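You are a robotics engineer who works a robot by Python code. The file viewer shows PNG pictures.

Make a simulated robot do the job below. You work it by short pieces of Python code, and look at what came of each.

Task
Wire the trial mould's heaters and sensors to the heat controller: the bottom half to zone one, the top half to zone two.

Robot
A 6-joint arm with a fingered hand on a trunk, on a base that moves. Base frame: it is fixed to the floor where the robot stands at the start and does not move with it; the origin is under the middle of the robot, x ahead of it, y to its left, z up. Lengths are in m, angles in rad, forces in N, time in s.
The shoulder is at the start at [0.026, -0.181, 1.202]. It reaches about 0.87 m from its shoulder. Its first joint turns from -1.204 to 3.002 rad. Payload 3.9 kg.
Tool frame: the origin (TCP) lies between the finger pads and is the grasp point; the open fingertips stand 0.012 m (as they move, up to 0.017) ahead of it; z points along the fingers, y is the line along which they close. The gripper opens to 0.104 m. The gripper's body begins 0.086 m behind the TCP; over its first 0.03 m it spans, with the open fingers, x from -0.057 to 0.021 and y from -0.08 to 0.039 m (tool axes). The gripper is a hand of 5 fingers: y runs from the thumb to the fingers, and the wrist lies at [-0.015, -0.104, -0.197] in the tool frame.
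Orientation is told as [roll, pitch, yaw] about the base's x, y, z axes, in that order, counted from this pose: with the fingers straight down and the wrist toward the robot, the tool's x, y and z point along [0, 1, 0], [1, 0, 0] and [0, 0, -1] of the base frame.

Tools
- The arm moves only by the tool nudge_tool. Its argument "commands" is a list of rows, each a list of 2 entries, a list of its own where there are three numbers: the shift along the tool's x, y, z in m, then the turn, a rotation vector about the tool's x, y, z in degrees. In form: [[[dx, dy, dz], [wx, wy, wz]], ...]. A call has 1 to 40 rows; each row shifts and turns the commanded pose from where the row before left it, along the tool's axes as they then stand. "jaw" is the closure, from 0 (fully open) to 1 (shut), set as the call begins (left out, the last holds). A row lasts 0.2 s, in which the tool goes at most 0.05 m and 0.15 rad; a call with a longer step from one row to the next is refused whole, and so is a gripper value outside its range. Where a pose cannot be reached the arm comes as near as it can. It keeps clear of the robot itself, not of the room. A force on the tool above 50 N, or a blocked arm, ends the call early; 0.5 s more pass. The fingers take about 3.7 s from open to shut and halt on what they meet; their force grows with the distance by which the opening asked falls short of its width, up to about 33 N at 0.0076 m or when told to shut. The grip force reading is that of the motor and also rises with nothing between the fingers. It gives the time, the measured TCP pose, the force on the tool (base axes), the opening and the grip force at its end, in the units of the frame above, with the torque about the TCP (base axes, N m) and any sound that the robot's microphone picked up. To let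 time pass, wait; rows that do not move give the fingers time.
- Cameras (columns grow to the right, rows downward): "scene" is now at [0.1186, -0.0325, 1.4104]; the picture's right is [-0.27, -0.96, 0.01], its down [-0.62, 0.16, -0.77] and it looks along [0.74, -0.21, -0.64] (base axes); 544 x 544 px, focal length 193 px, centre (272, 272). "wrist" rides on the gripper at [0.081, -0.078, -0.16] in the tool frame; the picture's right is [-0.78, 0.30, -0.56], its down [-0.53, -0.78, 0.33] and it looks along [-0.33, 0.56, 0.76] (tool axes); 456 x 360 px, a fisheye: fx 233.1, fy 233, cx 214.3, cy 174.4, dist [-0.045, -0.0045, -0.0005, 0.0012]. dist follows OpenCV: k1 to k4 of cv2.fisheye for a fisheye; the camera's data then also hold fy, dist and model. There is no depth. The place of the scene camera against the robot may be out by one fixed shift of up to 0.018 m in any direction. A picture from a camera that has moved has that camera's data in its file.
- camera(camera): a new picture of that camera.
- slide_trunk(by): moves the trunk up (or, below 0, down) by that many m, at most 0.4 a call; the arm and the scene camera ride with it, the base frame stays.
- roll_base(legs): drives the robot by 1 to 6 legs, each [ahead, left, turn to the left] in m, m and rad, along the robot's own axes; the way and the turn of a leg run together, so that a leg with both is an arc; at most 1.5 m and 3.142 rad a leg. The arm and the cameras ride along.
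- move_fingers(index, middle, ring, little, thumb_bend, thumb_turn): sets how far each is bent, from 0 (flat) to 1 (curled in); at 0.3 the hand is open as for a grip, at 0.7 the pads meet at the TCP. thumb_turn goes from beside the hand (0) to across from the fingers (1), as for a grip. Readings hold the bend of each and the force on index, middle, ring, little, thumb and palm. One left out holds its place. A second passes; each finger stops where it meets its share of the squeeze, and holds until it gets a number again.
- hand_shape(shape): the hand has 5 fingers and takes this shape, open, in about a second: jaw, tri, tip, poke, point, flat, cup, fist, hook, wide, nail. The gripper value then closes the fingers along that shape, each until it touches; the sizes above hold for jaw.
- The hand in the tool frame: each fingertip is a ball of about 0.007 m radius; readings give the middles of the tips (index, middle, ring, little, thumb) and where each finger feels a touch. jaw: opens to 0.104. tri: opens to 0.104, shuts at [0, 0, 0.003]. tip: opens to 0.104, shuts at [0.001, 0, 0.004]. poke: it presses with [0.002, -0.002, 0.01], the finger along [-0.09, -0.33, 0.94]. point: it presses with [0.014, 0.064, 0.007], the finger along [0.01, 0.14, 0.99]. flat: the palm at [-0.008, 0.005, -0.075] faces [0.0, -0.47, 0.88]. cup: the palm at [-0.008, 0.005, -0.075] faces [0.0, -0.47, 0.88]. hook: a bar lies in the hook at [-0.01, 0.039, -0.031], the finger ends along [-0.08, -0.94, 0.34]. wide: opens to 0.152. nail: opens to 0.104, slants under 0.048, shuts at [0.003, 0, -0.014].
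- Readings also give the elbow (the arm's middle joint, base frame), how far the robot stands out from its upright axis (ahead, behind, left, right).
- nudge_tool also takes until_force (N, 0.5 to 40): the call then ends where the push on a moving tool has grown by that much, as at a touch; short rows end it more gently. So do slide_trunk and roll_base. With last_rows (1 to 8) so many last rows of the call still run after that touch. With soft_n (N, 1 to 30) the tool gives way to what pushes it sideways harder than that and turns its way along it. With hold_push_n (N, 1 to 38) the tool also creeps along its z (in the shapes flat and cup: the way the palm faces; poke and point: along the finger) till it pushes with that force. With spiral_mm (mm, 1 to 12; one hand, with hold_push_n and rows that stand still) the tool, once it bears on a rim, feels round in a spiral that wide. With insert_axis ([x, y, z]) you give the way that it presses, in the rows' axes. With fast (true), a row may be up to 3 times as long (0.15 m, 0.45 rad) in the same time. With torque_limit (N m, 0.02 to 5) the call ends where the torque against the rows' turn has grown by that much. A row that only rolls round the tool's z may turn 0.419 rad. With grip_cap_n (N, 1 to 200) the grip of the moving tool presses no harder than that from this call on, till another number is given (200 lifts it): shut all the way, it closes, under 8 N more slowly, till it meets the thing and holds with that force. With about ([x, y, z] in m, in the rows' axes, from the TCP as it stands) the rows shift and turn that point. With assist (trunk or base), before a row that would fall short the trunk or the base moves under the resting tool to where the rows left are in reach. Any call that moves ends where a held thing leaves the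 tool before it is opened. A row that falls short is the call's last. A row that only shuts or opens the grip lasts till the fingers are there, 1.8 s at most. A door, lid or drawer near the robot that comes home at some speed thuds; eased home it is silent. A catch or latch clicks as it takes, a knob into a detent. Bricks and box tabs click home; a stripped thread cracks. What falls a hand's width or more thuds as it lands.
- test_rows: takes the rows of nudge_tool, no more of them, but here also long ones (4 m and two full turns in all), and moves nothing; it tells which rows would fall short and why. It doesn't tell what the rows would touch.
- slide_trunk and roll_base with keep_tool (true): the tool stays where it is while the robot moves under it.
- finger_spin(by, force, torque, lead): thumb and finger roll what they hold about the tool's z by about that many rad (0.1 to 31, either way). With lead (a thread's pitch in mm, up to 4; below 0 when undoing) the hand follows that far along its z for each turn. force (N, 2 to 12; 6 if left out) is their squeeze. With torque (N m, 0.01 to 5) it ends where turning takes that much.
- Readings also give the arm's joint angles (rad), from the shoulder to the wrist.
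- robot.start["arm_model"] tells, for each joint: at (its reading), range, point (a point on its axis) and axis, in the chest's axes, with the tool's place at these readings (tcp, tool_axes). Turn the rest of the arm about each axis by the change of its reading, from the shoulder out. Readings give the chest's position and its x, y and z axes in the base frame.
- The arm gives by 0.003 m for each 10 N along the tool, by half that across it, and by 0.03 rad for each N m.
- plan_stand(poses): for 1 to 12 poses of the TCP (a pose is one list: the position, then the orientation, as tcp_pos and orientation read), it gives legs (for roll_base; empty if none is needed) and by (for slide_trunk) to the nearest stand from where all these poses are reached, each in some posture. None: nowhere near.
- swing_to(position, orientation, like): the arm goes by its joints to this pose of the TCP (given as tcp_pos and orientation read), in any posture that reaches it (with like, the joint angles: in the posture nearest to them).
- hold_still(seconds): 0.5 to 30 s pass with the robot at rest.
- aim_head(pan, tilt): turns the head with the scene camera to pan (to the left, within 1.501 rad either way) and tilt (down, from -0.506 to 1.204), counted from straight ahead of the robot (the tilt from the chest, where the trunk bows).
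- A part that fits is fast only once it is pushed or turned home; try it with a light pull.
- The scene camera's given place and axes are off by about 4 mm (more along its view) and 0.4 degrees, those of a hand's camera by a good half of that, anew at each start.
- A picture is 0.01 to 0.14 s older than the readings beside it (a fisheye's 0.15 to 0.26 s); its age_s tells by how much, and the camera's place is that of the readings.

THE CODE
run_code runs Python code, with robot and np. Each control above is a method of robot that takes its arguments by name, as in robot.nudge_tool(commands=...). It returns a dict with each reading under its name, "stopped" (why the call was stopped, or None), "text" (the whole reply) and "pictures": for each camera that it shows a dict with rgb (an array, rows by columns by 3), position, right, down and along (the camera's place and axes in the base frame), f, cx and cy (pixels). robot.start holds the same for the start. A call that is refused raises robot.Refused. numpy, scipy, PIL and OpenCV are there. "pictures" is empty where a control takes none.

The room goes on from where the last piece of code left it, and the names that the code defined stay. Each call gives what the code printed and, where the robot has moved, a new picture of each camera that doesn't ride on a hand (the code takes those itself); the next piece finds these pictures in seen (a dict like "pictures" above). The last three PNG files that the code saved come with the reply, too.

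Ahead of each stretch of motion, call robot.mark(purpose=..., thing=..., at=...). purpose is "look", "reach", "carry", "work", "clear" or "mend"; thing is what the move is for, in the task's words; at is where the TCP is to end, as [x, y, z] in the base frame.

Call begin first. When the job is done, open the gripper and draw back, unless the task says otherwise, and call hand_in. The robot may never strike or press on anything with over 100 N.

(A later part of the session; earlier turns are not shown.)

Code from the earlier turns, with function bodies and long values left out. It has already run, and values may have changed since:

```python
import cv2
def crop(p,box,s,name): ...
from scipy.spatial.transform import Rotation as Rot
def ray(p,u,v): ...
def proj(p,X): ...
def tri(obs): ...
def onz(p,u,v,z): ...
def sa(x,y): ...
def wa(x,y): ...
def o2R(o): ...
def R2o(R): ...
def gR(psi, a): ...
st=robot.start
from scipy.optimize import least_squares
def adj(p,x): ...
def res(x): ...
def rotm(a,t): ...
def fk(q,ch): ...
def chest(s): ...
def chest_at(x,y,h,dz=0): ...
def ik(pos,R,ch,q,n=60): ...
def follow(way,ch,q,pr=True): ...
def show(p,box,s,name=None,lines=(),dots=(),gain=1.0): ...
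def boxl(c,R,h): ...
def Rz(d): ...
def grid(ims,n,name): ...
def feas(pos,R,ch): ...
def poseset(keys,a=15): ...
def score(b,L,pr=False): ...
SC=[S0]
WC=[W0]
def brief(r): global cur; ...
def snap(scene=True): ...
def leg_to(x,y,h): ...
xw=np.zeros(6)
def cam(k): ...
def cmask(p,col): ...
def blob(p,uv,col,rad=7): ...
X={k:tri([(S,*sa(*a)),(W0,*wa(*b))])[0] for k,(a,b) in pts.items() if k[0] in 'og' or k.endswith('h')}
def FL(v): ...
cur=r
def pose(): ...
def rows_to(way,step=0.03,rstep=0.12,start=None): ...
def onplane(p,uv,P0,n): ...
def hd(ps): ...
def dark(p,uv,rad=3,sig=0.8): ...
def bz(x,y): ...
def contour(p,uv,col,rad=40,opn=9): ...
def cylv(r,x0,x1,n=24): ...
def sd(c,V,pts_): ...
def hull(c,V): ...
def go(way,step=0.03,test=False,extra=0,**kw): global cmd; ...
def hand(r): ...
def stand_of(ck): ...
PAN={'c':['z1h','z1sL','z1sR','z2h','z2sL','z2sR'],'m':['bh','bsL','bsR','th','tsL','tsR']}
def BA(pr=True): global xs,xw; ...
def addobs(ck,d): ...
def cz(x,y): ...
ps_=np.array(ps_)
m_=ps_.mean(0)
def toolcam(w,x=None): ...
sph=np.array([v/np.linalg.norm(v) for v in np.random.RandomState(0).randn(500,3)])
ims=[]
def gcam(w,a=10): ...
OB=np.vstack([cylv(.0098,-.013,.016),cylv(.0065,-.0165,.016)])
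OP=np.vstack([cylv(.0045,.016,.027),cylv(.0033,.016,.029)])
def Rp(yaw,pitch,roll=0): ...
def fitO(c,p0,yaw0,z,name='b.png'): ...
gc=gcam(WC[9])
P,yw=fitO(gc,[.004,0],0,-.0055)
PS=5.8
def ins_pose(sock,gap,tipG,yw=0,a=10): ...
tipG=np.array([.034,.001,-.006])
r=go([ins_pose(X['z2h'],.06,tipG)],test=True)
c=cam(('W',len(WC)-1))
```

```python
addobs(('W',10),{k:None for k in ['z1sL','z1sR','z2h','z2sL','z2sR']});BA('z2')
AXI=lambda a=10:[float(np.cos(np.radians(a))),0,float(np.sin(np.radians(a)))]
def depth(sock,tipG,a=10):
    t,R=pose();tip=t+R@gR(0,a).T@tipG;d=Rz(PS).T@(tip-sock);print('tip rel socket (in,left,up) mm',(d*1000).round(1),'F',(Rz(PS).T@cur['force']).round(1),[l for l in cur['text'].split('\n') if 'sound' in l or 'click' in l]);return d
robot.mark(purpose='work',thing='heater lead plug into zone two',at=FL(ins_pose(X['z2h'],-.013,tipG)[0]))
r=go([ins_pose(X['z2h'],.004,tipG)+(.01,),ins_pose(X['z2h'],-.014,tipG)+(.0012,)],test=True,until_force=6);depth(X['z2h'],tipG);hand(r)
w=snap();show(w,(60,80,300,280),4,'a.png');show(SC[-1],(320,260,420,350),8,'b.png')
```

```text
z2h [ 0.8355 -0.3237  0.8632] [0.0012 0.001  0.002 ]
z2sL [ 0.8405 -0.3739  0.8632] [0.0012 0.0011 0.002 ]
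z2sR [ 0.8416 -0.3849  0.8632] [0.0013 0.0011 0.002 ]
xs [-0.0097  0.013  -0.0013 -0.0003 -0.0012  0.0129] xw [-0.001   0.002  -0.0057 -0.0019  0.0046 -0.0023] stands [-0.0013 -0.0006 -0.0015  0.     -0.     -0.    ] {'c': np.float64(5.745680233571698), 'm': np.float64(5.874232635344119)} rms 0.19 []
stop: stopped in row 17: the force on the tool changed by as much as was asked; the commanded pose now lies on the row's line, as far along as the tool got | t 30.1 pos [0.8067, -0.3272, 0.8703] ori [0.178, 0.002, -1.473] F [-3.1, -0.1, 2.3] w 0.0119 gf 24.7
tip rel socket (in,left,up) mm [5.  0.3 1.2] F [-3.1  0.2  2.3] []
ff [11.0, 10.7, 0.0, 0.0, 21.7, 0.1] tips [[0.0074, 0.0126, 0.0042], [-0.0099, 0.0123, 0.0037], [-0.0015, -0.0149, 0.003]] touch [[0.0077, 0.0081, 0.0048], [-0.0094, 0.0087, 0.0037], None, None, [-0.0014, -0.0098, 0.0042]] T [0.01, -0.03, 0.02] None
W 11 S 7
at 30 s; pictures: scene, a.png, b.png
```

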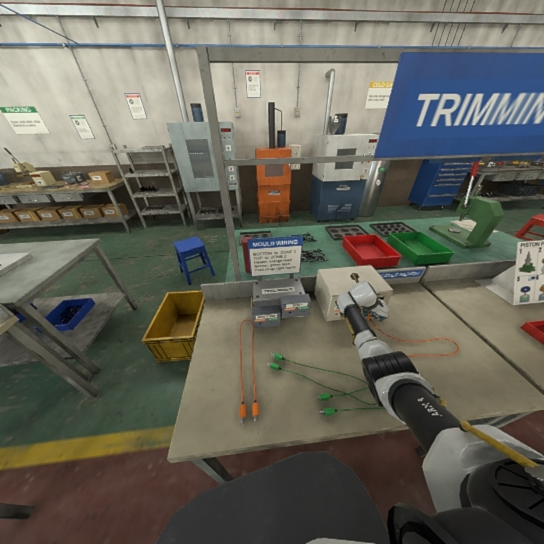

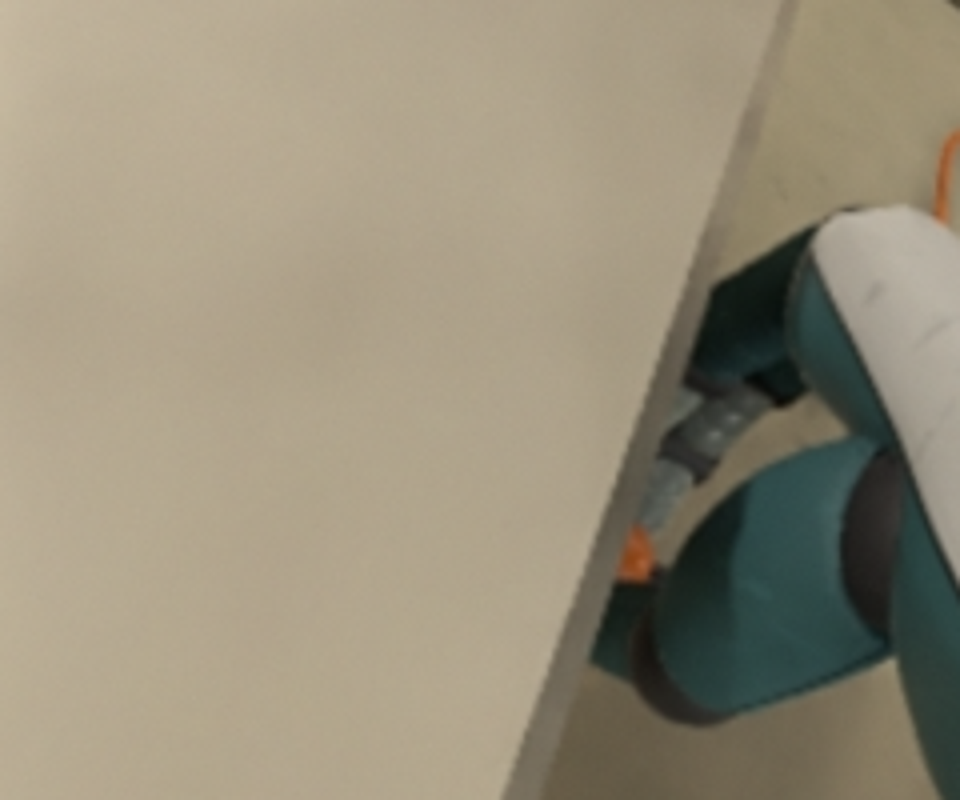

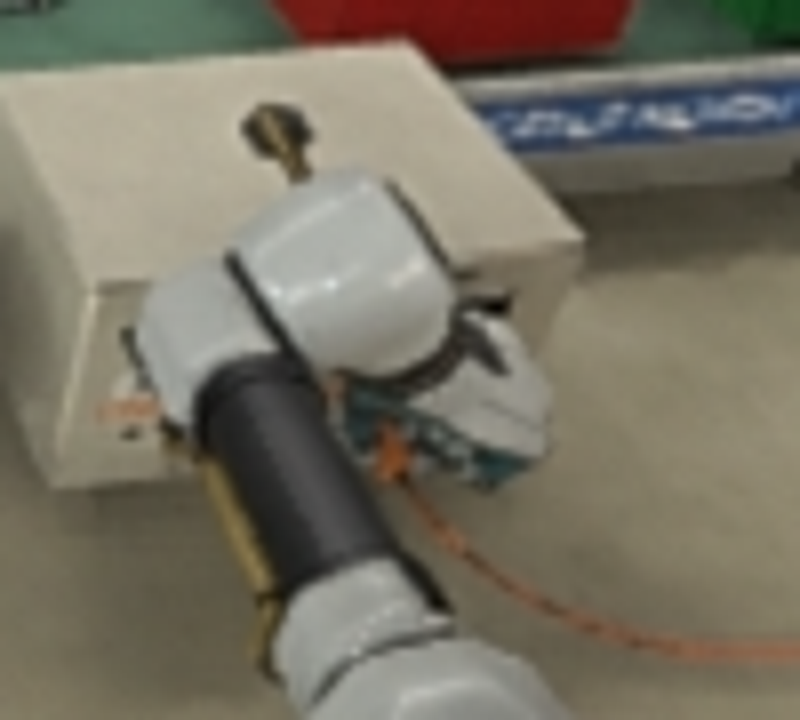

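```python
t,R=pose()
r=go([(t+.014*hd(PS)+[0,0,.0003],R,.001)],until_force=15,jaw=1.0,grip_cap_n=200);depth(X['z2h'],tipG);print(r['text'])
```

```text
stop: stopped in row 15: the force on the tool changed by as much as was asked; the commanded pose now lies on the row's line, as far along as the tool got | t 34.0 pos [0.8138, -0.3285, 0.8721] ori [0.172, -0.007, -1.481] F [-4.6, -1.3, 3.9] w 0.0066 gf 32.7
tip rel socket (in,left,up) mm [11.9 -2.   2.8] F [-4.7 -0.8  3.9] []
t: 34.0
tcp_pos: [0.8138, -0.3285, 0.8721]
orientation: [0.172, -0.007, -1.481]
force: [-4.6, -1.3, 3.9]
ft_torque: [-0.01, -0.08, -0.17]
gripper_width: 0.0066
grip_force: 32.7
shape: tri
bend: [0.69, 0.67, 1.0, 1.0, 0.64, 1.0]
finger forces: [17.7, 15.4, 0.0, 0.0, 29.8, 0.0]
fingertips: [[0.0124, 0.0085, 0.0024], [-0.0099, 0.012, 0.0042], [-0.0249, -0.0045, -0.0659], [-0.0369, -0.0051, -0.0707], [-0.0044, -0.0146, 0.0018]]
touch: [[0.0112, 0.0039, 0.0053], [-0.0113, 0.0083, 0.0051], -, -, [-0.0047, -0.0101, 0.004]]
joint angles: [0.658, 0.405, 0.0, 0.714, -0.347, -1.236, 1.674]
elbow: [0.456, -0.1593, 1.102]
joints allow a turn about the tool's z of: [0.175, -2.094]
trunk travel left (down, up): [-0.427, 0.03]
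robot x, y, heading: [0.1581, 0.0792, 0.274]
stands out: [0.539, 0.303, 0.285, 0.623]
chest position: [0.1317, 0.0694, 1.3244]
chest axes: [[0.9623, 0.272, -0.0032], [-0.272, 0.9623, 0.0031], [0.0039, -0.0021, 1.0]]
head pan, tilt: [-0.272, 0.637]
stopped in row 15: the force on the tool changed by as much as was asked; the commanded pose now lies on the row's line, as far along as the tool got
at 34 s; pictures: scene
```

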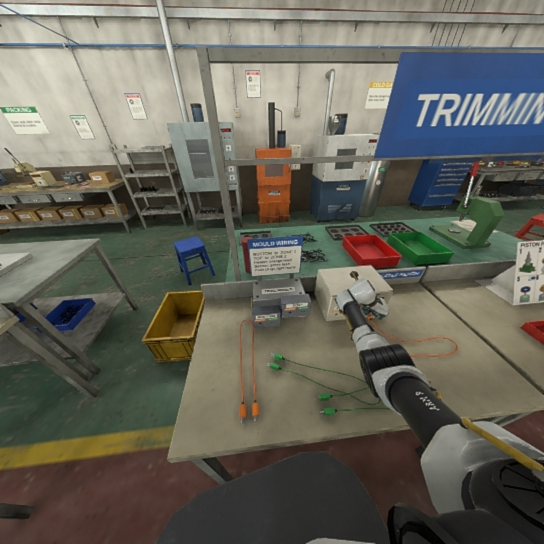

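```python
w=snap();grid([show(w,(160,160,280,280),5),show(WC[-2],(160,160,280,280),5)],2,'a.png');grid([show(SC[i],(350,295,400,345),12) for i in (-1,-2)],2,'b.png')
```

```text
W 12 S 8
at 34 s; pictures: a.png, b.png
```

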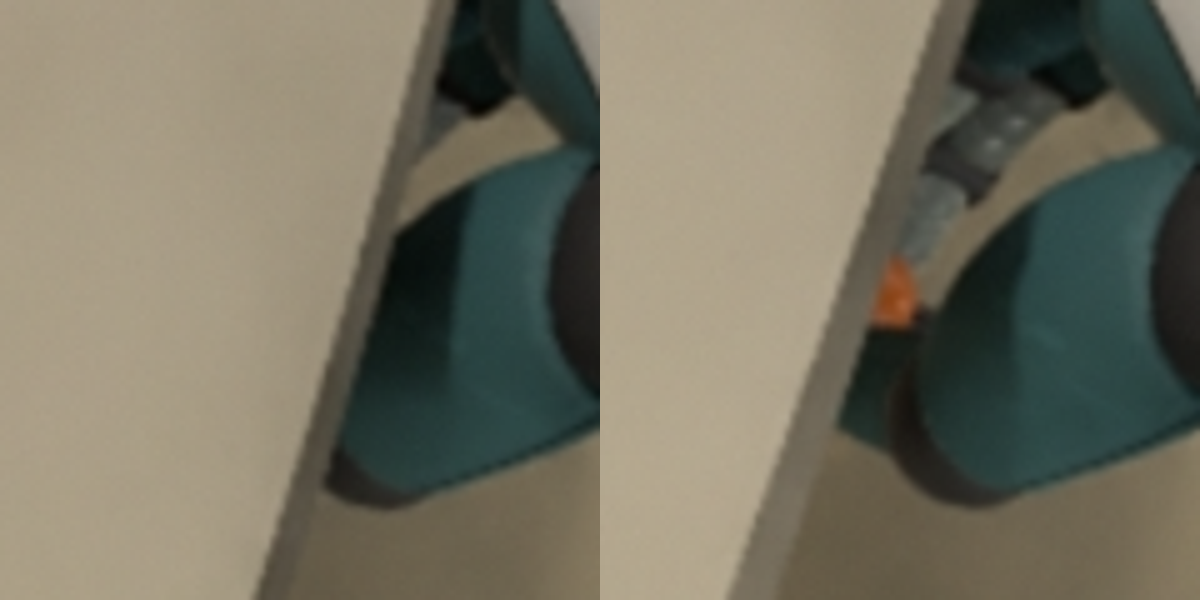

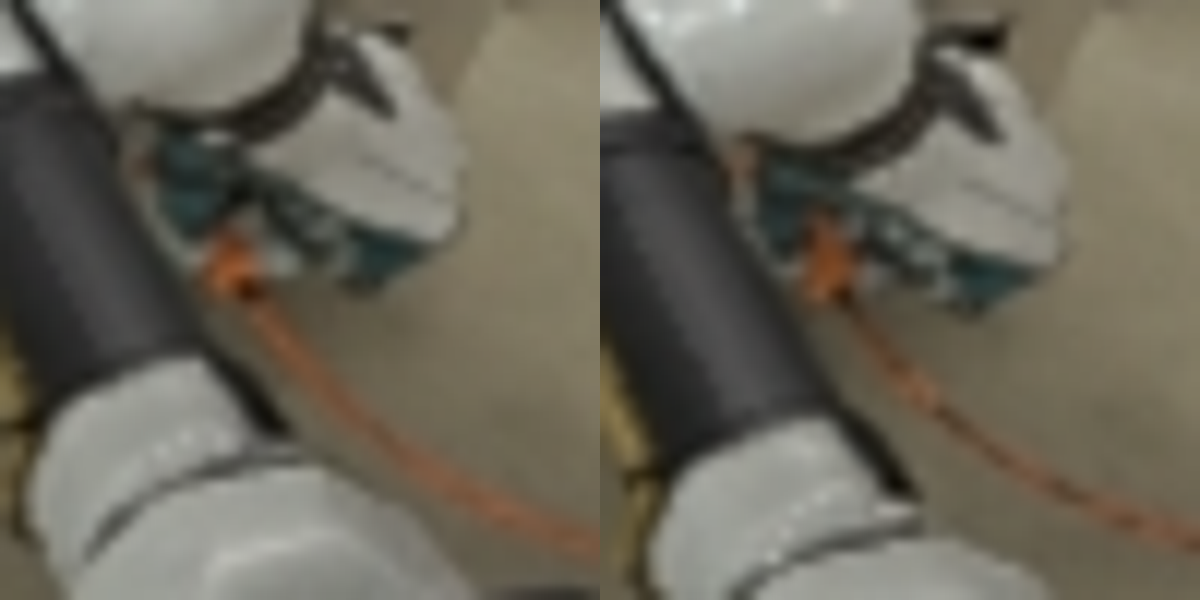

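```python
t,R=pose();R=gR(PS,10)
robot.mark(purpose='clear',thing='heater lead plug in zone two',at=FL(t-.045*hd(PS)+[0,0,.03]))
r=go([],extra=3,jaw=0.72);hand(r)
r=go([(t-.008*hd(PS)+[0,0,.018],R,.009),(t-.045*hd(PS)+[0,0,.03],R,.015)])
w=snap();c=cam(('W',len(WC)-1));show(c,(0,0,456,360),2,'a.png')
u,v=proj(c,X['z2h']);P=X['z2h']-.016*hd(PS);show(c,(u-40,v-40,u+70,v+50),9,'b.png',lines=hull(c,P+OB@Rz(PS).T))
```

```text
stop: None | t 37.5 pos [0.8143, -0.3286, 0.8742] ori [0.174, -0.004, -1.471] F [0.1, -0.1, 0.3] w 0.0307 gf 0.0
ff [0.1, 0.0, 0.0, 0.0, 0.1, 0.0] tips [[0.0091, 0.0214, 0.0037], [-0.0087, 0.022, 0.0043], [-0.0011, -0.0227, 0.0031]] touch None T [-0.03, -0.02, -0.02] None
stop: None | t 39.1 pos [0.7675, -0.3305, 0.8993] ori [0.173, 0.007, -1.471] F [0.1, -0.2, 0.2] w 0.0307 gf 0.1
W 13 S 9
at 39 s; pictures: scene, a.png, b.png
```

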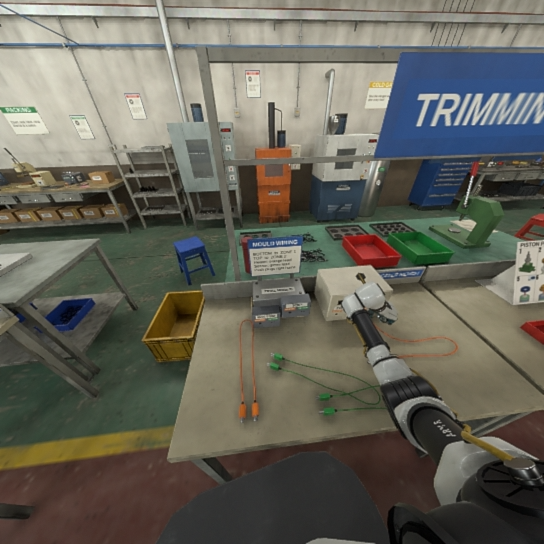

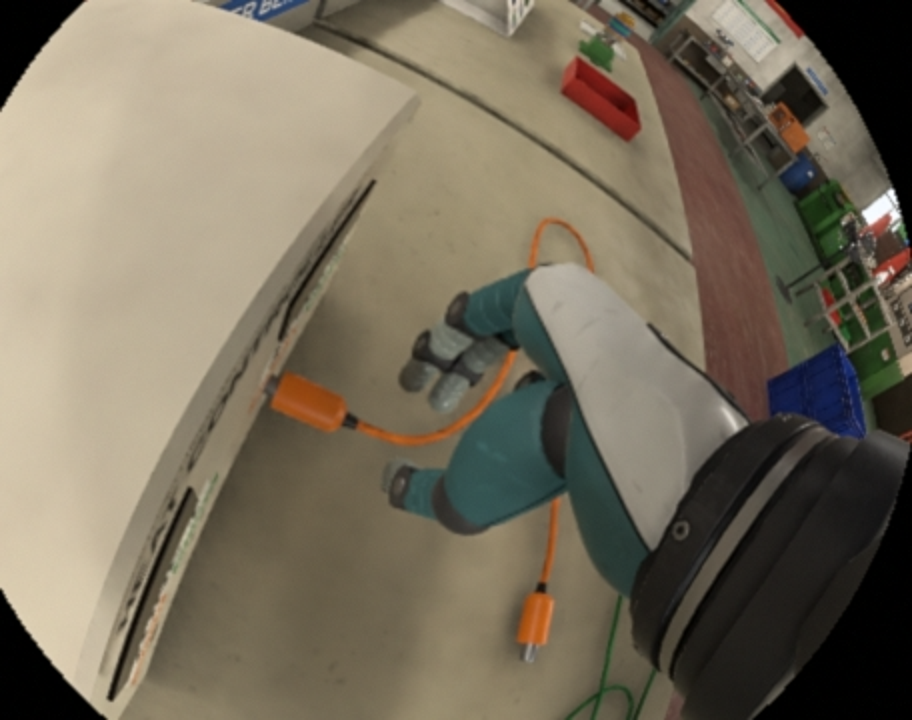

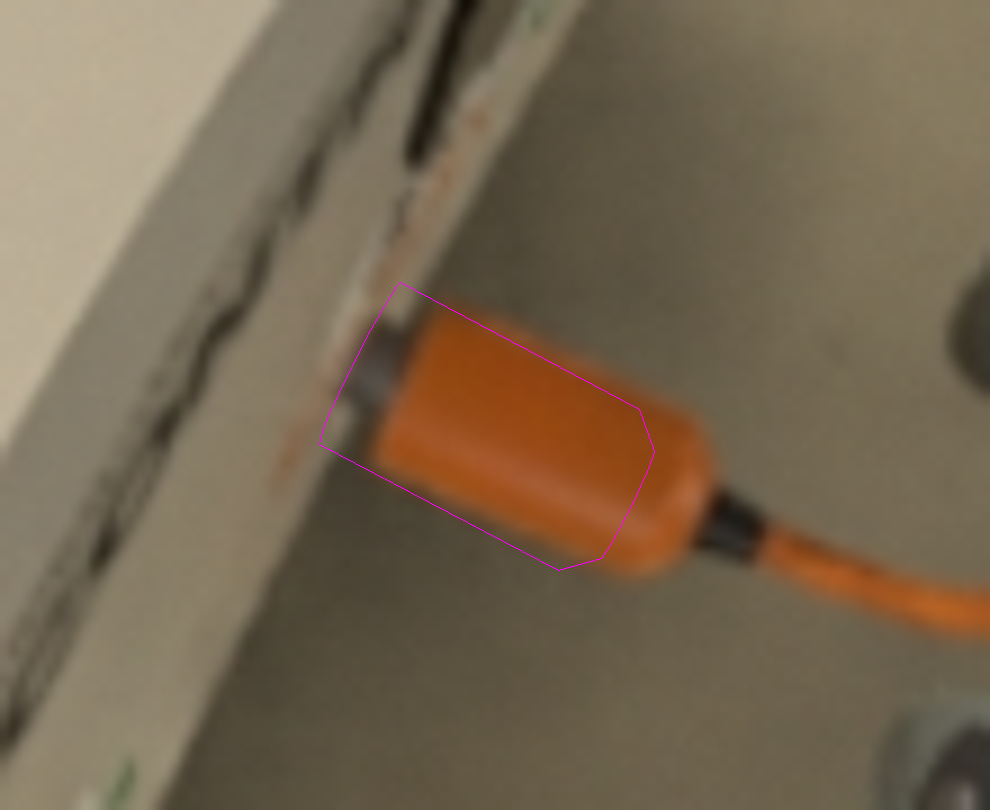

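```python
P,yw=fitO(c,X['z2h']-.022*hd(PS),PS,X['z2h'][2],None);print(Rz(PS).T@(P-X['z2h']))
R=gR(PS,10);g=X['z2h']-.0265*hd(PS)+[0,0,.0032]
robot.mark(purpose='work',thing='heater lead plug into zone two',at=FL(g+.007*hd(PS)))
r=go([(g-.004*hd(PS)+[0,0,.012],R,.015),(g,R,.006)])
r=go([],extra=3,jaw=1.0,grip_cap_n=27);hand(r)
```

```text
plug [ 0.8147 -0.3274  0.8632] 9.3 res 0.25
[-0.021  -0.0016  0.    ]
stop: None | t 40.9 pos [0.8088, -0.3237, 0.862] ori [0.172, 0.007, -1.469] F [-0.4, 0.1, 0.4] w 0.0307 gf 0.1
stop: None | t 43.0 pos [0.8068, -0.3232, 0.8584] ori [0.167, 0.006, -1.474] F [-4.6, 0.0, -2.1] w 0.01 gf 27.1
ff [15.9, 4.6, 0.0, 0.0, 17.2, 0.1] tips [[0.0099, 0.0119, 0.0029], [-0.0098, 0.0057, 0.0012], [-0.0002, -0.006, -0.0003]] touch [[0.01, 0.0109, -0.0018], [-0.0067, 0.0072, -0.0045], None, None, [0.0004, -0.0037, -0.0064]] T [-0.02, -0.01, -0.21] None
at 43 s; pictures: scene
```

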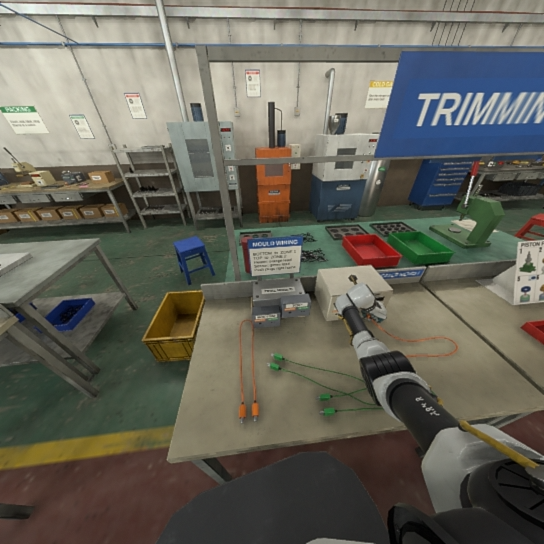

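```python
cmd=(np.array([0.8088,-0.3237,0.862]),o2R([0.172,0.007,-1.469]))
_go=go
def go(way,**kw):
    global cmd
    r=_go(way,**kw)
    if cmd is not None and np.linalg.norm(r['force'])<2.0:
        t,R=pose();e=t-cmd[0];er=Rot.from_matrix(R@cmd[1].T).as_rotvec()
        k=1 if np.linalg.norm(e)>.0022 else .3
        if k==1:print('rebased by',e)
        cmd=(cmd[0]+k*e,Rot.from_rotvec(er*k).as_matrix()@cmd[1])
    return r
robot.mark(purpose='mend',thing='heater lead plug in zone two',at=FL(g))
r=_go([],extra=3,jaw=0.72)
r=go([(g,gR(PS,10),.003)]);hand(r)
w=snap();grid([show(w,(160,160,280,280),5),show(WC[11],(160,160,280,280),5)],2,'a.png');grid([show(SC[i],(350,295,400,345),12) for i in (-1,7)],2,'b.png')
```

```text
stop: None | t 45.5 pos [0.8057, -0.3242, 0.8584] ori [0.167, 0.008, -1.477] F [-0.1, -0.2, -1.0] w 0.0324 gf 0.0
stop: None | t 46.3 pos [0.8094, -0.3272, 0.8665] ori [0.181, 0.0, -1.465] F [-0.8, -0.8, 0.6] w 0.0324 gf 0.0
ff [0.1, 0.1, 0.1, 0.0, 0.0, 0.0] tips [[0.0088, 0.0221, 0.0028], [-0.0093, 0.0219, 0.0045], [0.001, -0.0227, 0.0036]] touch None T [0.0, 0.01, 0.0] None
W 14 S 10
at 46 s; pictures: scene, a.png, b.png
```

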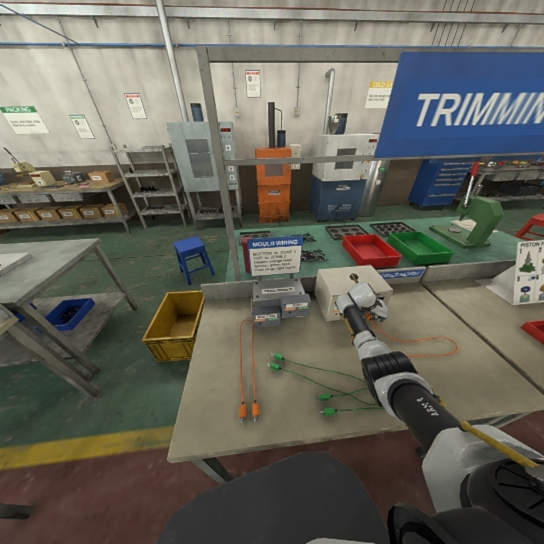

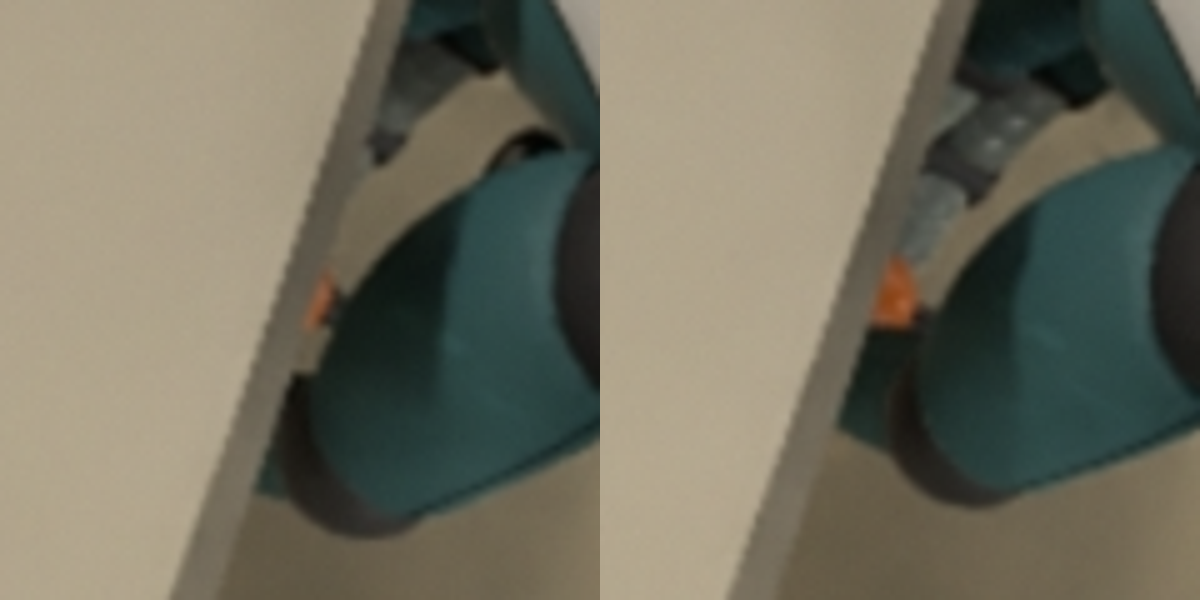

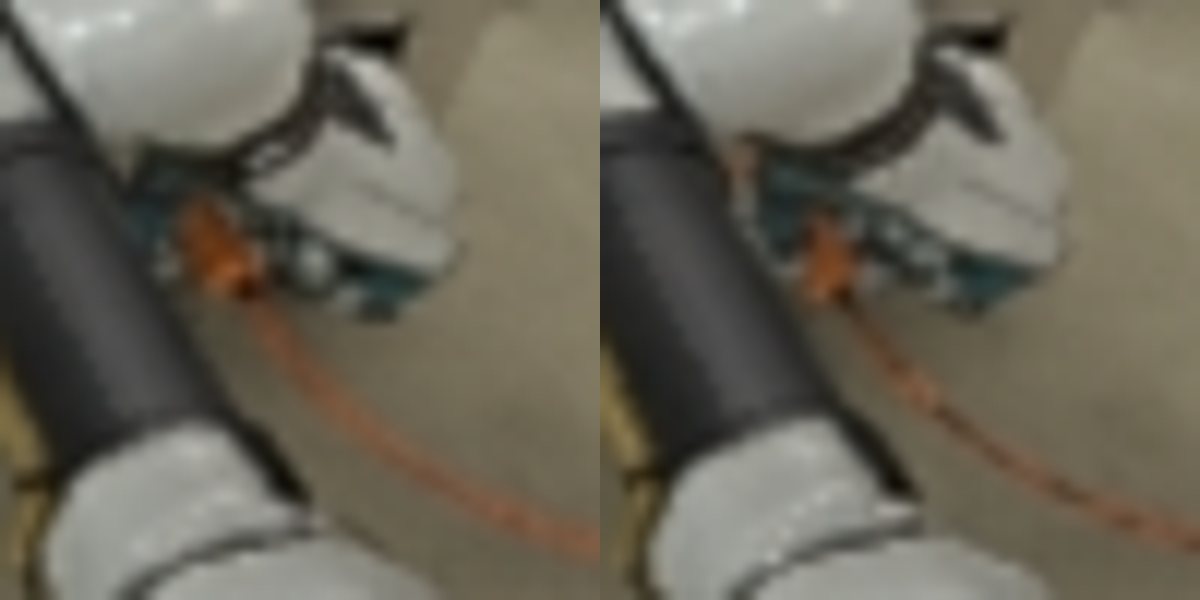

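```python
robot.mark(purpose='work',thing='heater lead plug into zone two',at=FL(g+.007*hd(PS)))
r=_go([],extra=3,jaw=1.0,grip_cap_n=25);hand(r)
```

```text
stop: None | t 48.6 pos [0.8094, -0.326, 0.8662] ori [0.179, 0.0, -1.465] F [-0.1, 1.5, -0.6] w 0.0131 gf 25.7
ff [10.8, 11.4, 0.0, 0.0, 22.8, 0.0] tips [[0.0085, 0.0132, 0.004], [-0.0085, 0.0121, 0.0026], [-0.0002, -0.0151, 0.0023]] touch [[0.0085, 0.0093, 0.0039], [-0.0094, 0.0079, 0.0032], None, None, [0.0006, -0.0104, 0.0028]] T [0.02, 0.01, 0.03] None
at 49 s; pictures: scene
```

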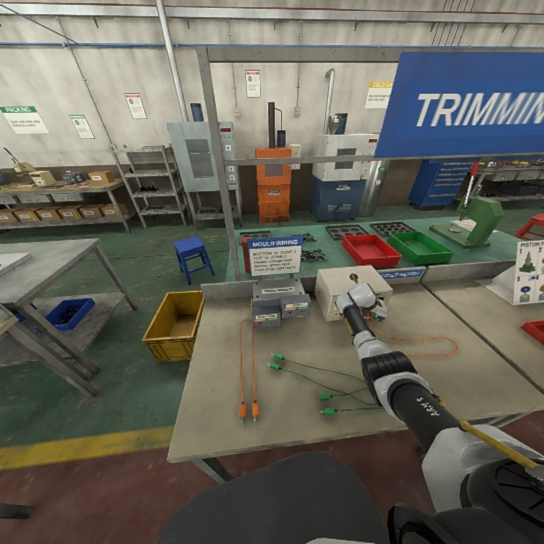

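```python
def rel(sock):
    d=Rz(PS).T@(pose()[0]-sock);print('TCP rel socket mm',(d*1000).round(1),'F',(Rz(PS).T@cur['force']).round(1));return d
def tail(r):print([l for l in r['text'].split('\n') if l.split(':')[0] not in st and not l.startswith(('touch','joints allow'))])
rel(X['z2h'])
r=go([],extra=12,hold_push_n=22,insert_axis=AXI());rel(X['z2h']);hand(r);tail(r)
```

```text
TCP rel socket mm [-26.2   0.4   3. ] F [ 0.1  1.5 -0.6]
stop: None | t 51.1 pos [0.8152, -0.3279, 0.8657] ori [0.164, -0.004, -1.477] F [-21.2, -1.1, 3.0] w 0.013 gf 25.3
TCP rel socket mm [-20.6  -2.1   2.5] F [-21.2   1.    3. ]
ff [10.6, 12.8, 0.0, 0.0, 26.3, 0.0] tips [[0.0075, 0.0105, 0.0031], [-0.0099, 0.0126, 0.0044], [-0.0058, -0.0149, 0.0025]] touch [[0.0081, 0.0077, 0.0034], [-0.0101, 0.0089, 0.0039], None, None, [-0.0061, -0.0101, 0.0023]] T [0.05, 0.07, -0.11] None
['mean force: [-16.71, -0.54, 1.89]']
at 51 s; pictures: scene
```

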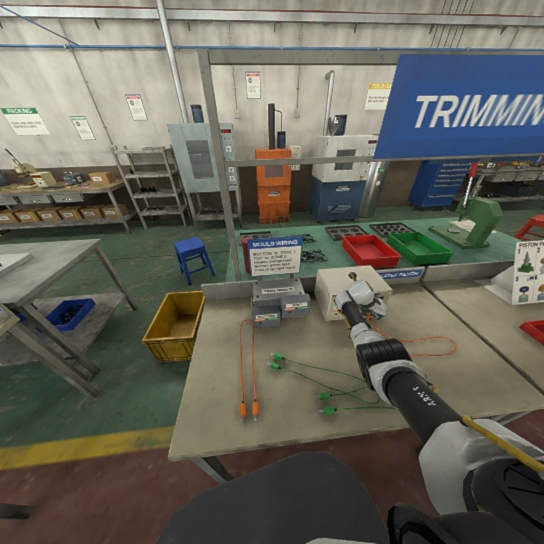

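```python
def push(n,shift=(0,0,0),rows=6,still=4,a=10,yaw=0,**kw):
    global cmd
    t,R=pose();d=R.T@Rz(PS)@np.array(shift)/rows;w_=R.T@np.array([0,0,yaw])/rows
    r=robot.nudge_tool(commands=[[FL(d),FL(w_)]]*rows+[[[0,0,0],[0,0,0]]]*still,hold_push_n=n,insert_axis=AXI(a),**kw);cmd=None;brief(r);hand(r);tail(r);return r
r=push(22,(0,.003,.001));rel(X['z2h'])
```

```text
stop: None | t 53.3 pos [0.8167, -0.3276, 0.8657] ori [0.161, -0.009, -1.48] F [-21.7, -6.5, 0.6] w 0.0132 gf 24.8
ff [11.1, 13.3, 0.0, 0.1, 22.4, 0.1] tips [[0.0083, 0.012, 0.0027], [-0.0104, 0.0135, 0.004], [-0.0072, -0.0144, 0.0023]] touch [[0.0085, 0.0087, 0.0039], [-0.0102, 0.0092, 0.0031], None, None, [-0.0059, -0.0103, 0.002]] T [-0.04, 0.03, -0.12] None
['mean force: [-20.64, -5.92, 0.74]']
TCP rel socket mm [-19.1  -2.    2.5] F [-22.2  -4.3   0.6]
at 53 s; pictures: scene
```

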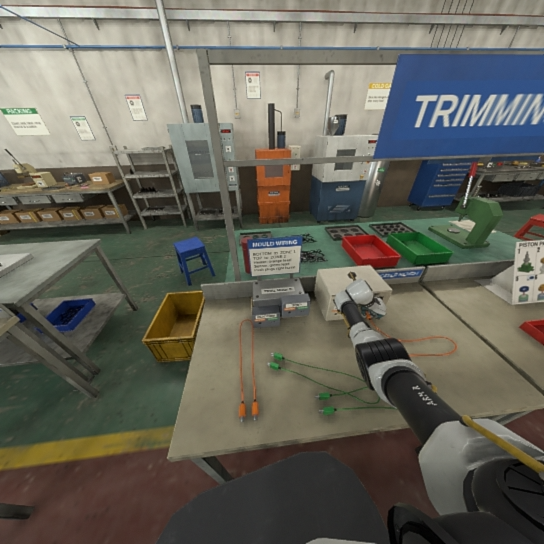

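```python
w=snap();ims=[]
for i in (7,8,10,len(SC)-1):
    c=cam(('S',i));u=dark(c,(370,318.5),2,.8);print(i,u,Rz(PS).T@(onz(c,*u,.863)-X['z2h']))
    ims.append(show(c,(355,303,390,333),16))
grid(ims,2,'b.png')
```

```text
W 15 S 11
7 [369.9375 319.4375] [-0.0472 -0.0019 -0.0002]
8 [370.4375 318.8125] [-0.0441 -0.0061 -0.0002]
10 [370.1875 318.8125] [-0.0442 -0.0048 -0.0002]
11 [369.5625 318.8125] [-0.0457 -0.0041 -0.0002]
at 53 s; pictures: b.png
```

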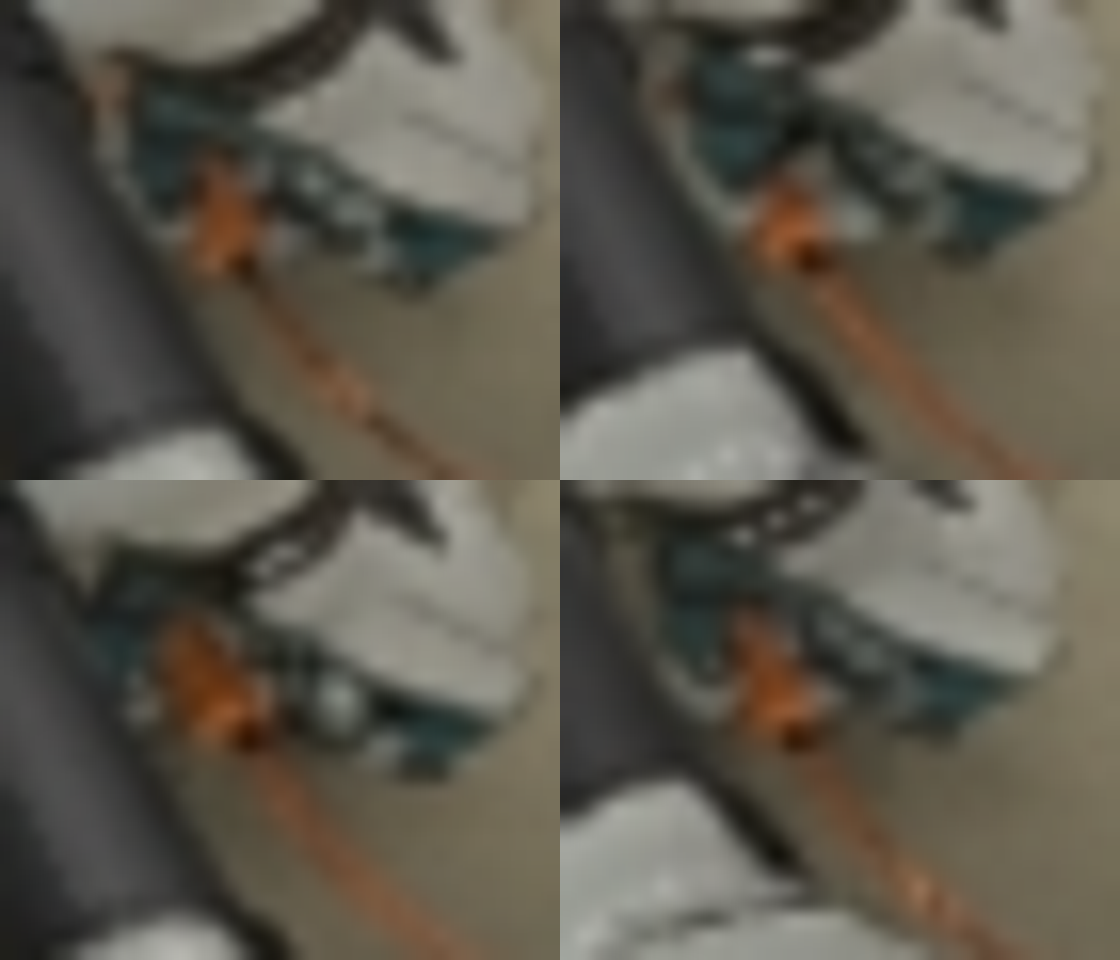

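```python
def shift(a,b,box):
    f=lambda p:cv2.GaussianBlur(np.asarray(p['rgb']).astype(np.float32).mean(2)[box[1]:box[3],box[0]:box[2]],(0,0),.6)
    return cv2.findTransformECC(f(a),f(b),np.eye(2,3,dtype=np.float32),cv2.MOTION_TRANSLATION,(3,50,1e-5),None,1)[1][:,2]
for i in (7,8,11):print(i,shift(SC[10],SC[i],(248,275,312,330)),shift(SC[10],SC[i],(314,262,345,325)),shift(SC[10],SC[i],(440,270,520,340)),SC[i]['position'],SC[i]['along'])
c=cam(('W',13));u,v=proj(c,X['z2h']);show(c,(u-15,v-15,u+25,v+20),24,'a.png',gain=1.6)
c=cam(('W',9));grid([show(c,(u-12,v-12,u+12,v+12),20,gain=1.6) for u,v in (proj(c,X['z1h']),proj(c,X['z2h']),proj(c,X['z1sL'])+[4,0],(191,329))],2,'b.png')
```

```text
7 [ 0.0364 -0.0193] [ 0.1864 -0.0851] [-0.0554  0.0822] [0.2556 0.0751 1.5388] [ 0.8015  0.0033 -0.598 ]
8 [0.0708 0.015 ] [-0.2221 -0.2996] [0.0249 0.2142] [0.2551 0.0749 1.5389] [ 0.8018  0.0035 -0.5975]
11 [-0.3659 -0.0949] [-1.6139 -0.5523] [-1.0328 -0.1248] [0.2507 0.0734 1.5391] [ 0.8034  0.0036 -0.5954]
at 53 s; pictures: a.png, b.png
```

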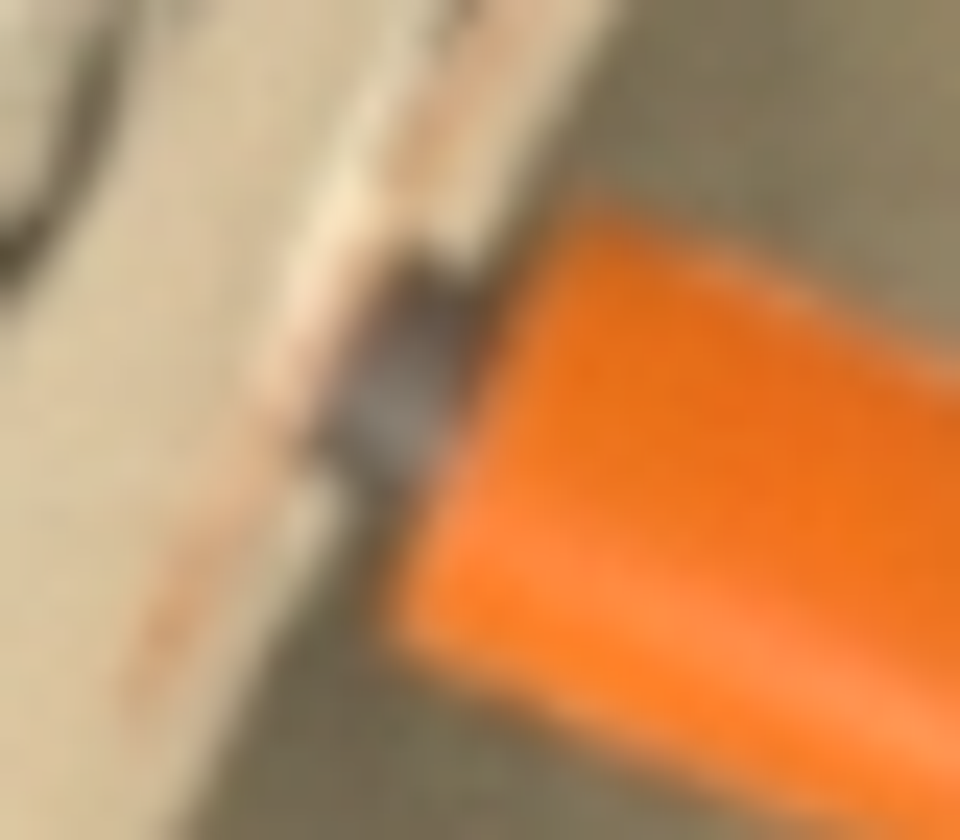

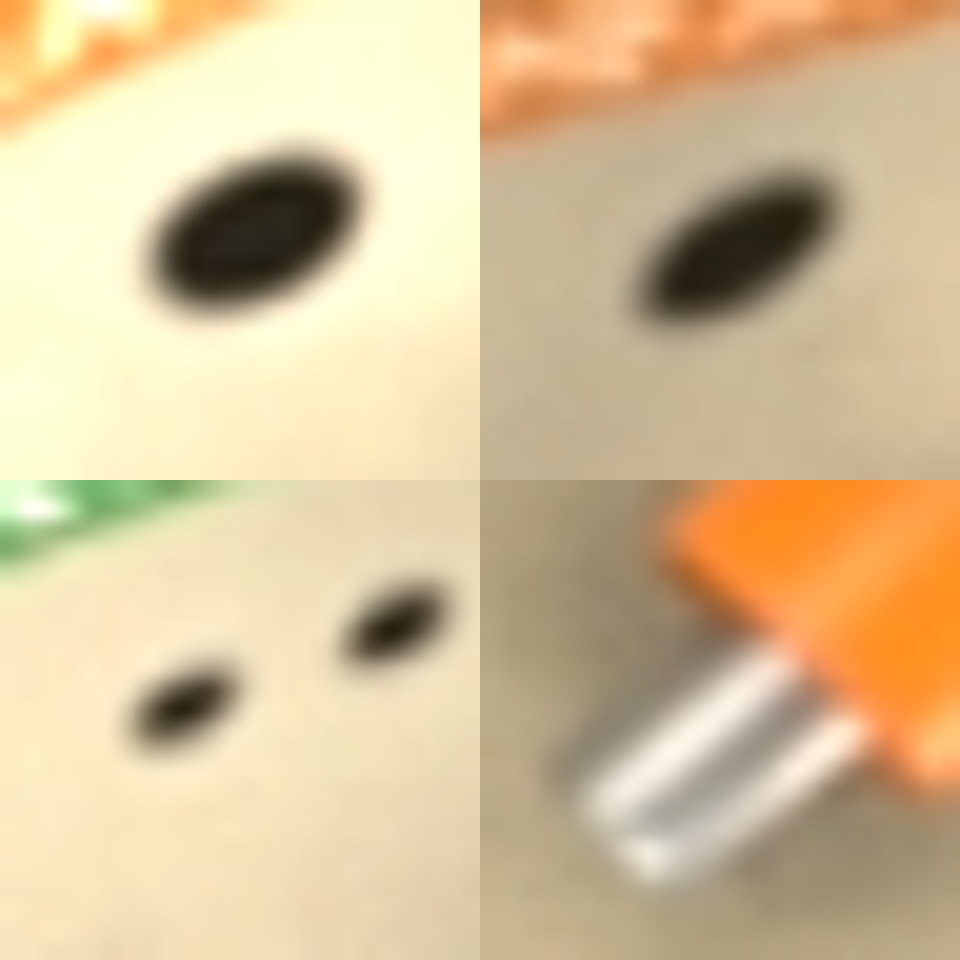

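```python
def step(shift,rows=5,still=2,**kw):
    global cmd
    t,R=pose();d=R.T@Rz(PS)@np.array(shift)/rows
    r=robot.nudge_tool(commands=[[FL(d),[0,0,0]]]*rows+[[[0,0,0],[0,0,0]]]*still,**kw);cmd=None;brief(r);hand(r);tail(r);return r
r=step((.006,.001,0),jaw=1.0,grip_cap_n=200);rel(X['z2h'])
```

```text
stop: None | t 54.8 pos [0.8258, -0.3251, 0.8691] ori [0.17, -0.005, -1.477] F [-17.8, -1.4, 3.8] w 0.0138 gf 33.0
ff [15.4, 15.9, 0.0, 0.1, 31.4, 0.0] tips [[0.0005, 0.0133, 0.0031], [-0.0135, 0.013, 0.0036], [-0.0087, -0.0137, 0.0011]] touch [[0.0007, 0.0098, 0.003], [-0.0135, 0.009, 0.0026], None, None, [-0.0096, -0.0096, 0.002]] T [0.01, 0.04, -0.06] None
['mean force: [-17.7, -1.83, 3.61]', 'heard: snap']
TCP rel socket mm [-9.8 -0.4  5.9] F [-17.9   0.4   3.8]
at 55 s; pictures: scene
```

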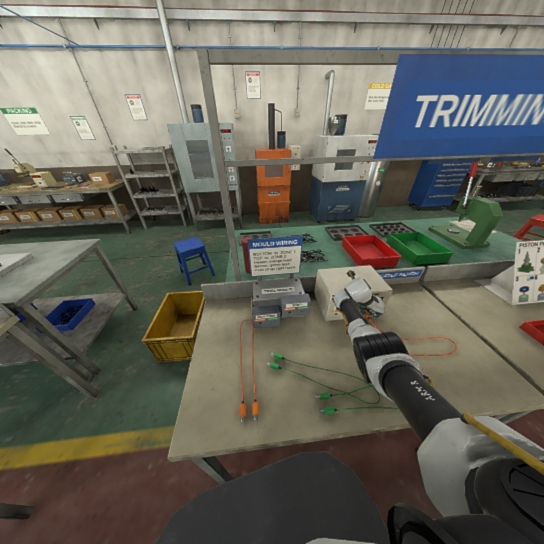

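```python
r=step((-.012,-.002,-.001));rel(X['z2h'])
F=(Rz(PS).T@cur['force'])[0]
if F<3: r=step((-min(.006,(4.5-F)/1300),0,0),rows=3);rel(X['z2h'])
```

```text
stop: None | t 56.4 pos [0.8237, -0.324, 0.8687] ori [0.182, -0.005, -1.466] F [2.6, -2.1, 2.6] w 0.0137 gf 33.1
ff [16.4, 15.0, 0.1, 0.0, 29.4, 0.0] tips [[0.0027, 0.0134, 0.0033], [-0.0135, 0.013, 0.0036], [-0.0074, -0.0131, 0.0019]] touch [[0.002, 0.0095, 0.0036], [-0.0138, 0.0094, 0.003], None, None, [-0.0071, -0.0085, 0.0018]] T [-0.05, -0.02, 0.05] None
['mean force: [0.16, -2.51, 2.01]']
TCP rel socket mm [-11.8   0.9   5.5] F [ 2.4 -2.4  2.6]
stop: None | t 57.6 pos [0.8236, -0.3239, 0.8686] ori [0.184, -0.005, -1.468] F [3.3, -2.4, 2.5] w 0.0137 gf 33.0
ff [16.5, 15.1, 0.1, 0.1, 29.5, 0.1] tips [[0.0027, 0.0134, 0.0033], [-0.0135, 0.013, 0.0036], [-0.0074, -0.0131, 0.0019]] touch [[0.0017, 0.0109, 0.0039], [-0.0142, 0.0088, 0.0029], None, None, [-0.0072, -0.009, 0.0025]] T [-0.04, -0.06, 0.06] None
['mean force: [3.0, -2.58, 2.29]']
TCP rel socket mm [-11.9   1.    5.4] F [ 3.  -2.7  2.5]
at 58 s; pictures: scene
```

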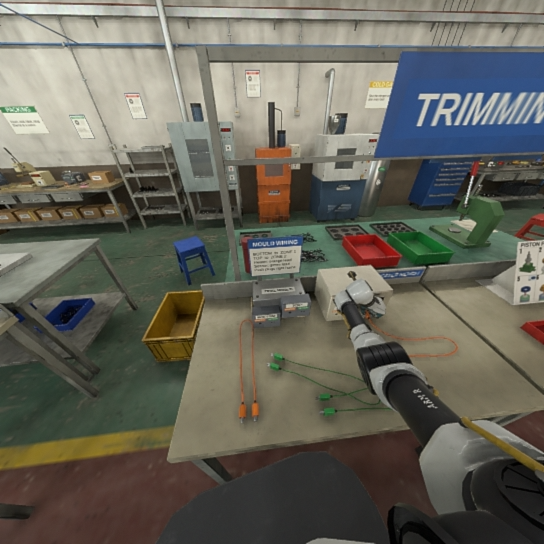

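```python
def release(sock,thing,jaw=.72,back=.068,up=.036,a=10,wait=3):
    global cmd
    t,R=pose();e=sock-back*hd(PS)+[0,0,up];R1=gR(PS,a)
    robot.mark(purpose='clear',thing=thing,at=FL(e))
    rows=[[[0,0,0],[0,0,0]]]*wait+rows_to([(t-.010*hd(PS)+[0,0,.003],R1,.005),(t-.022*hd(PS)+[0,0,.018],R1,.01),(e,R1,.015)])
    r=robot.nudge_tool(commands=rows,jaw=jaw);cmd=None;brief(r);tail(r)
def checkO(sock):
    w=snap();c=cam(('W',len(WC)-1));show(c,(0,0,456,360),2,'a.png')
    u,v=proj(c,sock);P=sock-.016*hd(PS);show(c,(u-40,v-40,u+70,v+50),7,'b.png',lines=hull(c,P+OB@Rz(PS).T));return c
release(X['z2h'],'heater lead plug in zone two');c=checkO(X['z2h'])
```

```text
stop: None | t 62.4 pos [0.7631, -0.3314, 0.8972] ori [0.169, 0.002, -1.472] F [0.5, 0.5, -0.1] w 0.0302 gf 0.1
[]
W 16 S 12
at 62 s; pictures: scene, a.png, b.png
```

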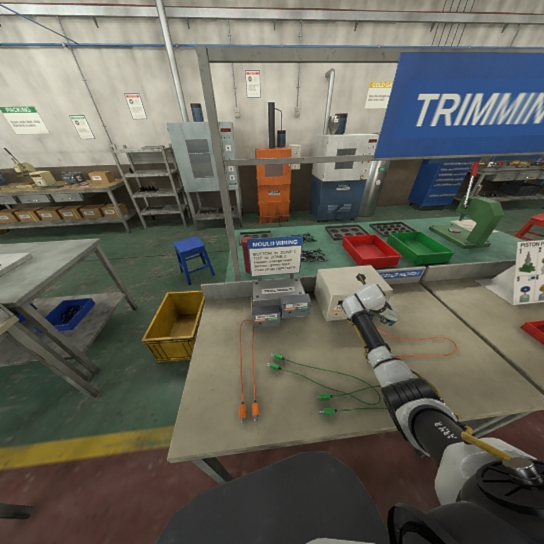

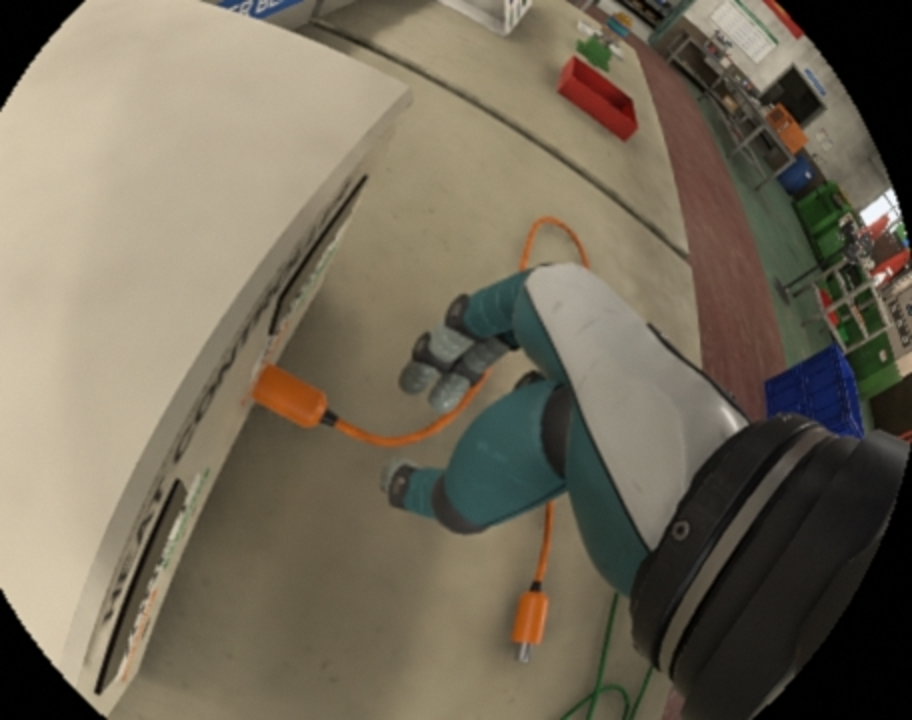

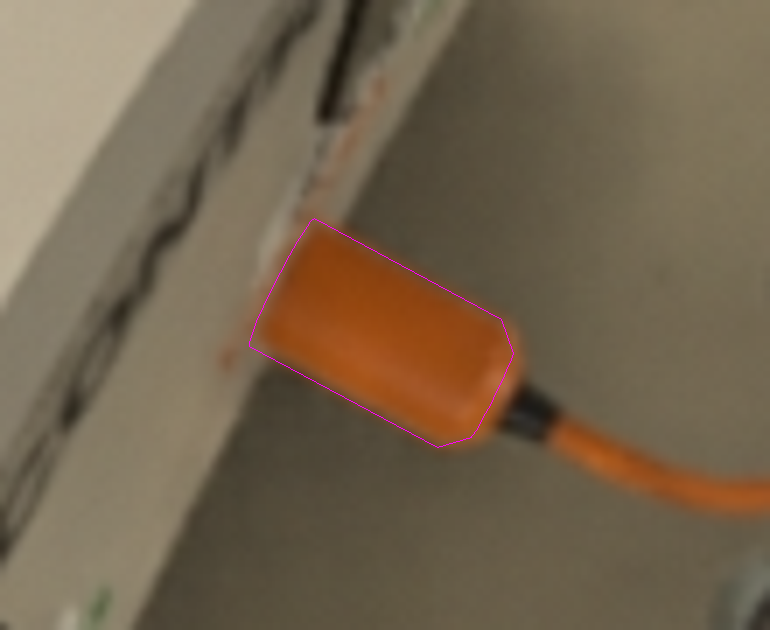

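```python
P,yw=fitO(c,onz(c,*wa(531,617),.8295),101,.8295,None)
robot.mark(purpose='reach',thing='other plug of the zone two heater lead',at=FL(P))
a_=6
r=go([([.70,-.31,.885],gR(45,9)),(np.r_[(P-.004*hd(yw))[:2],.852],gR(yw,a_))],test=True)
w=snap(False);c=cam(('W',len(WC)-1));P,yw=fitO(c,P,yw,.8295)
```

```text
plug [ 0.6284 -0.2888  0.8295] 101.9 res 0.18
stop: None | t 66.6 pos [0.6299, -0.291, 0.8534] ori [0.105, 0.003, 0.209] F [-0.6, 0.6, -0.3] w 0.0302 gf 0.1
rebased by [0.0007 0.0017 0.0014]
W 17 S 12
plug [ 0.6237 -0.2873  0.8295] 101.4 res 0.29
at 67 s; pictures: scene, b.png
```

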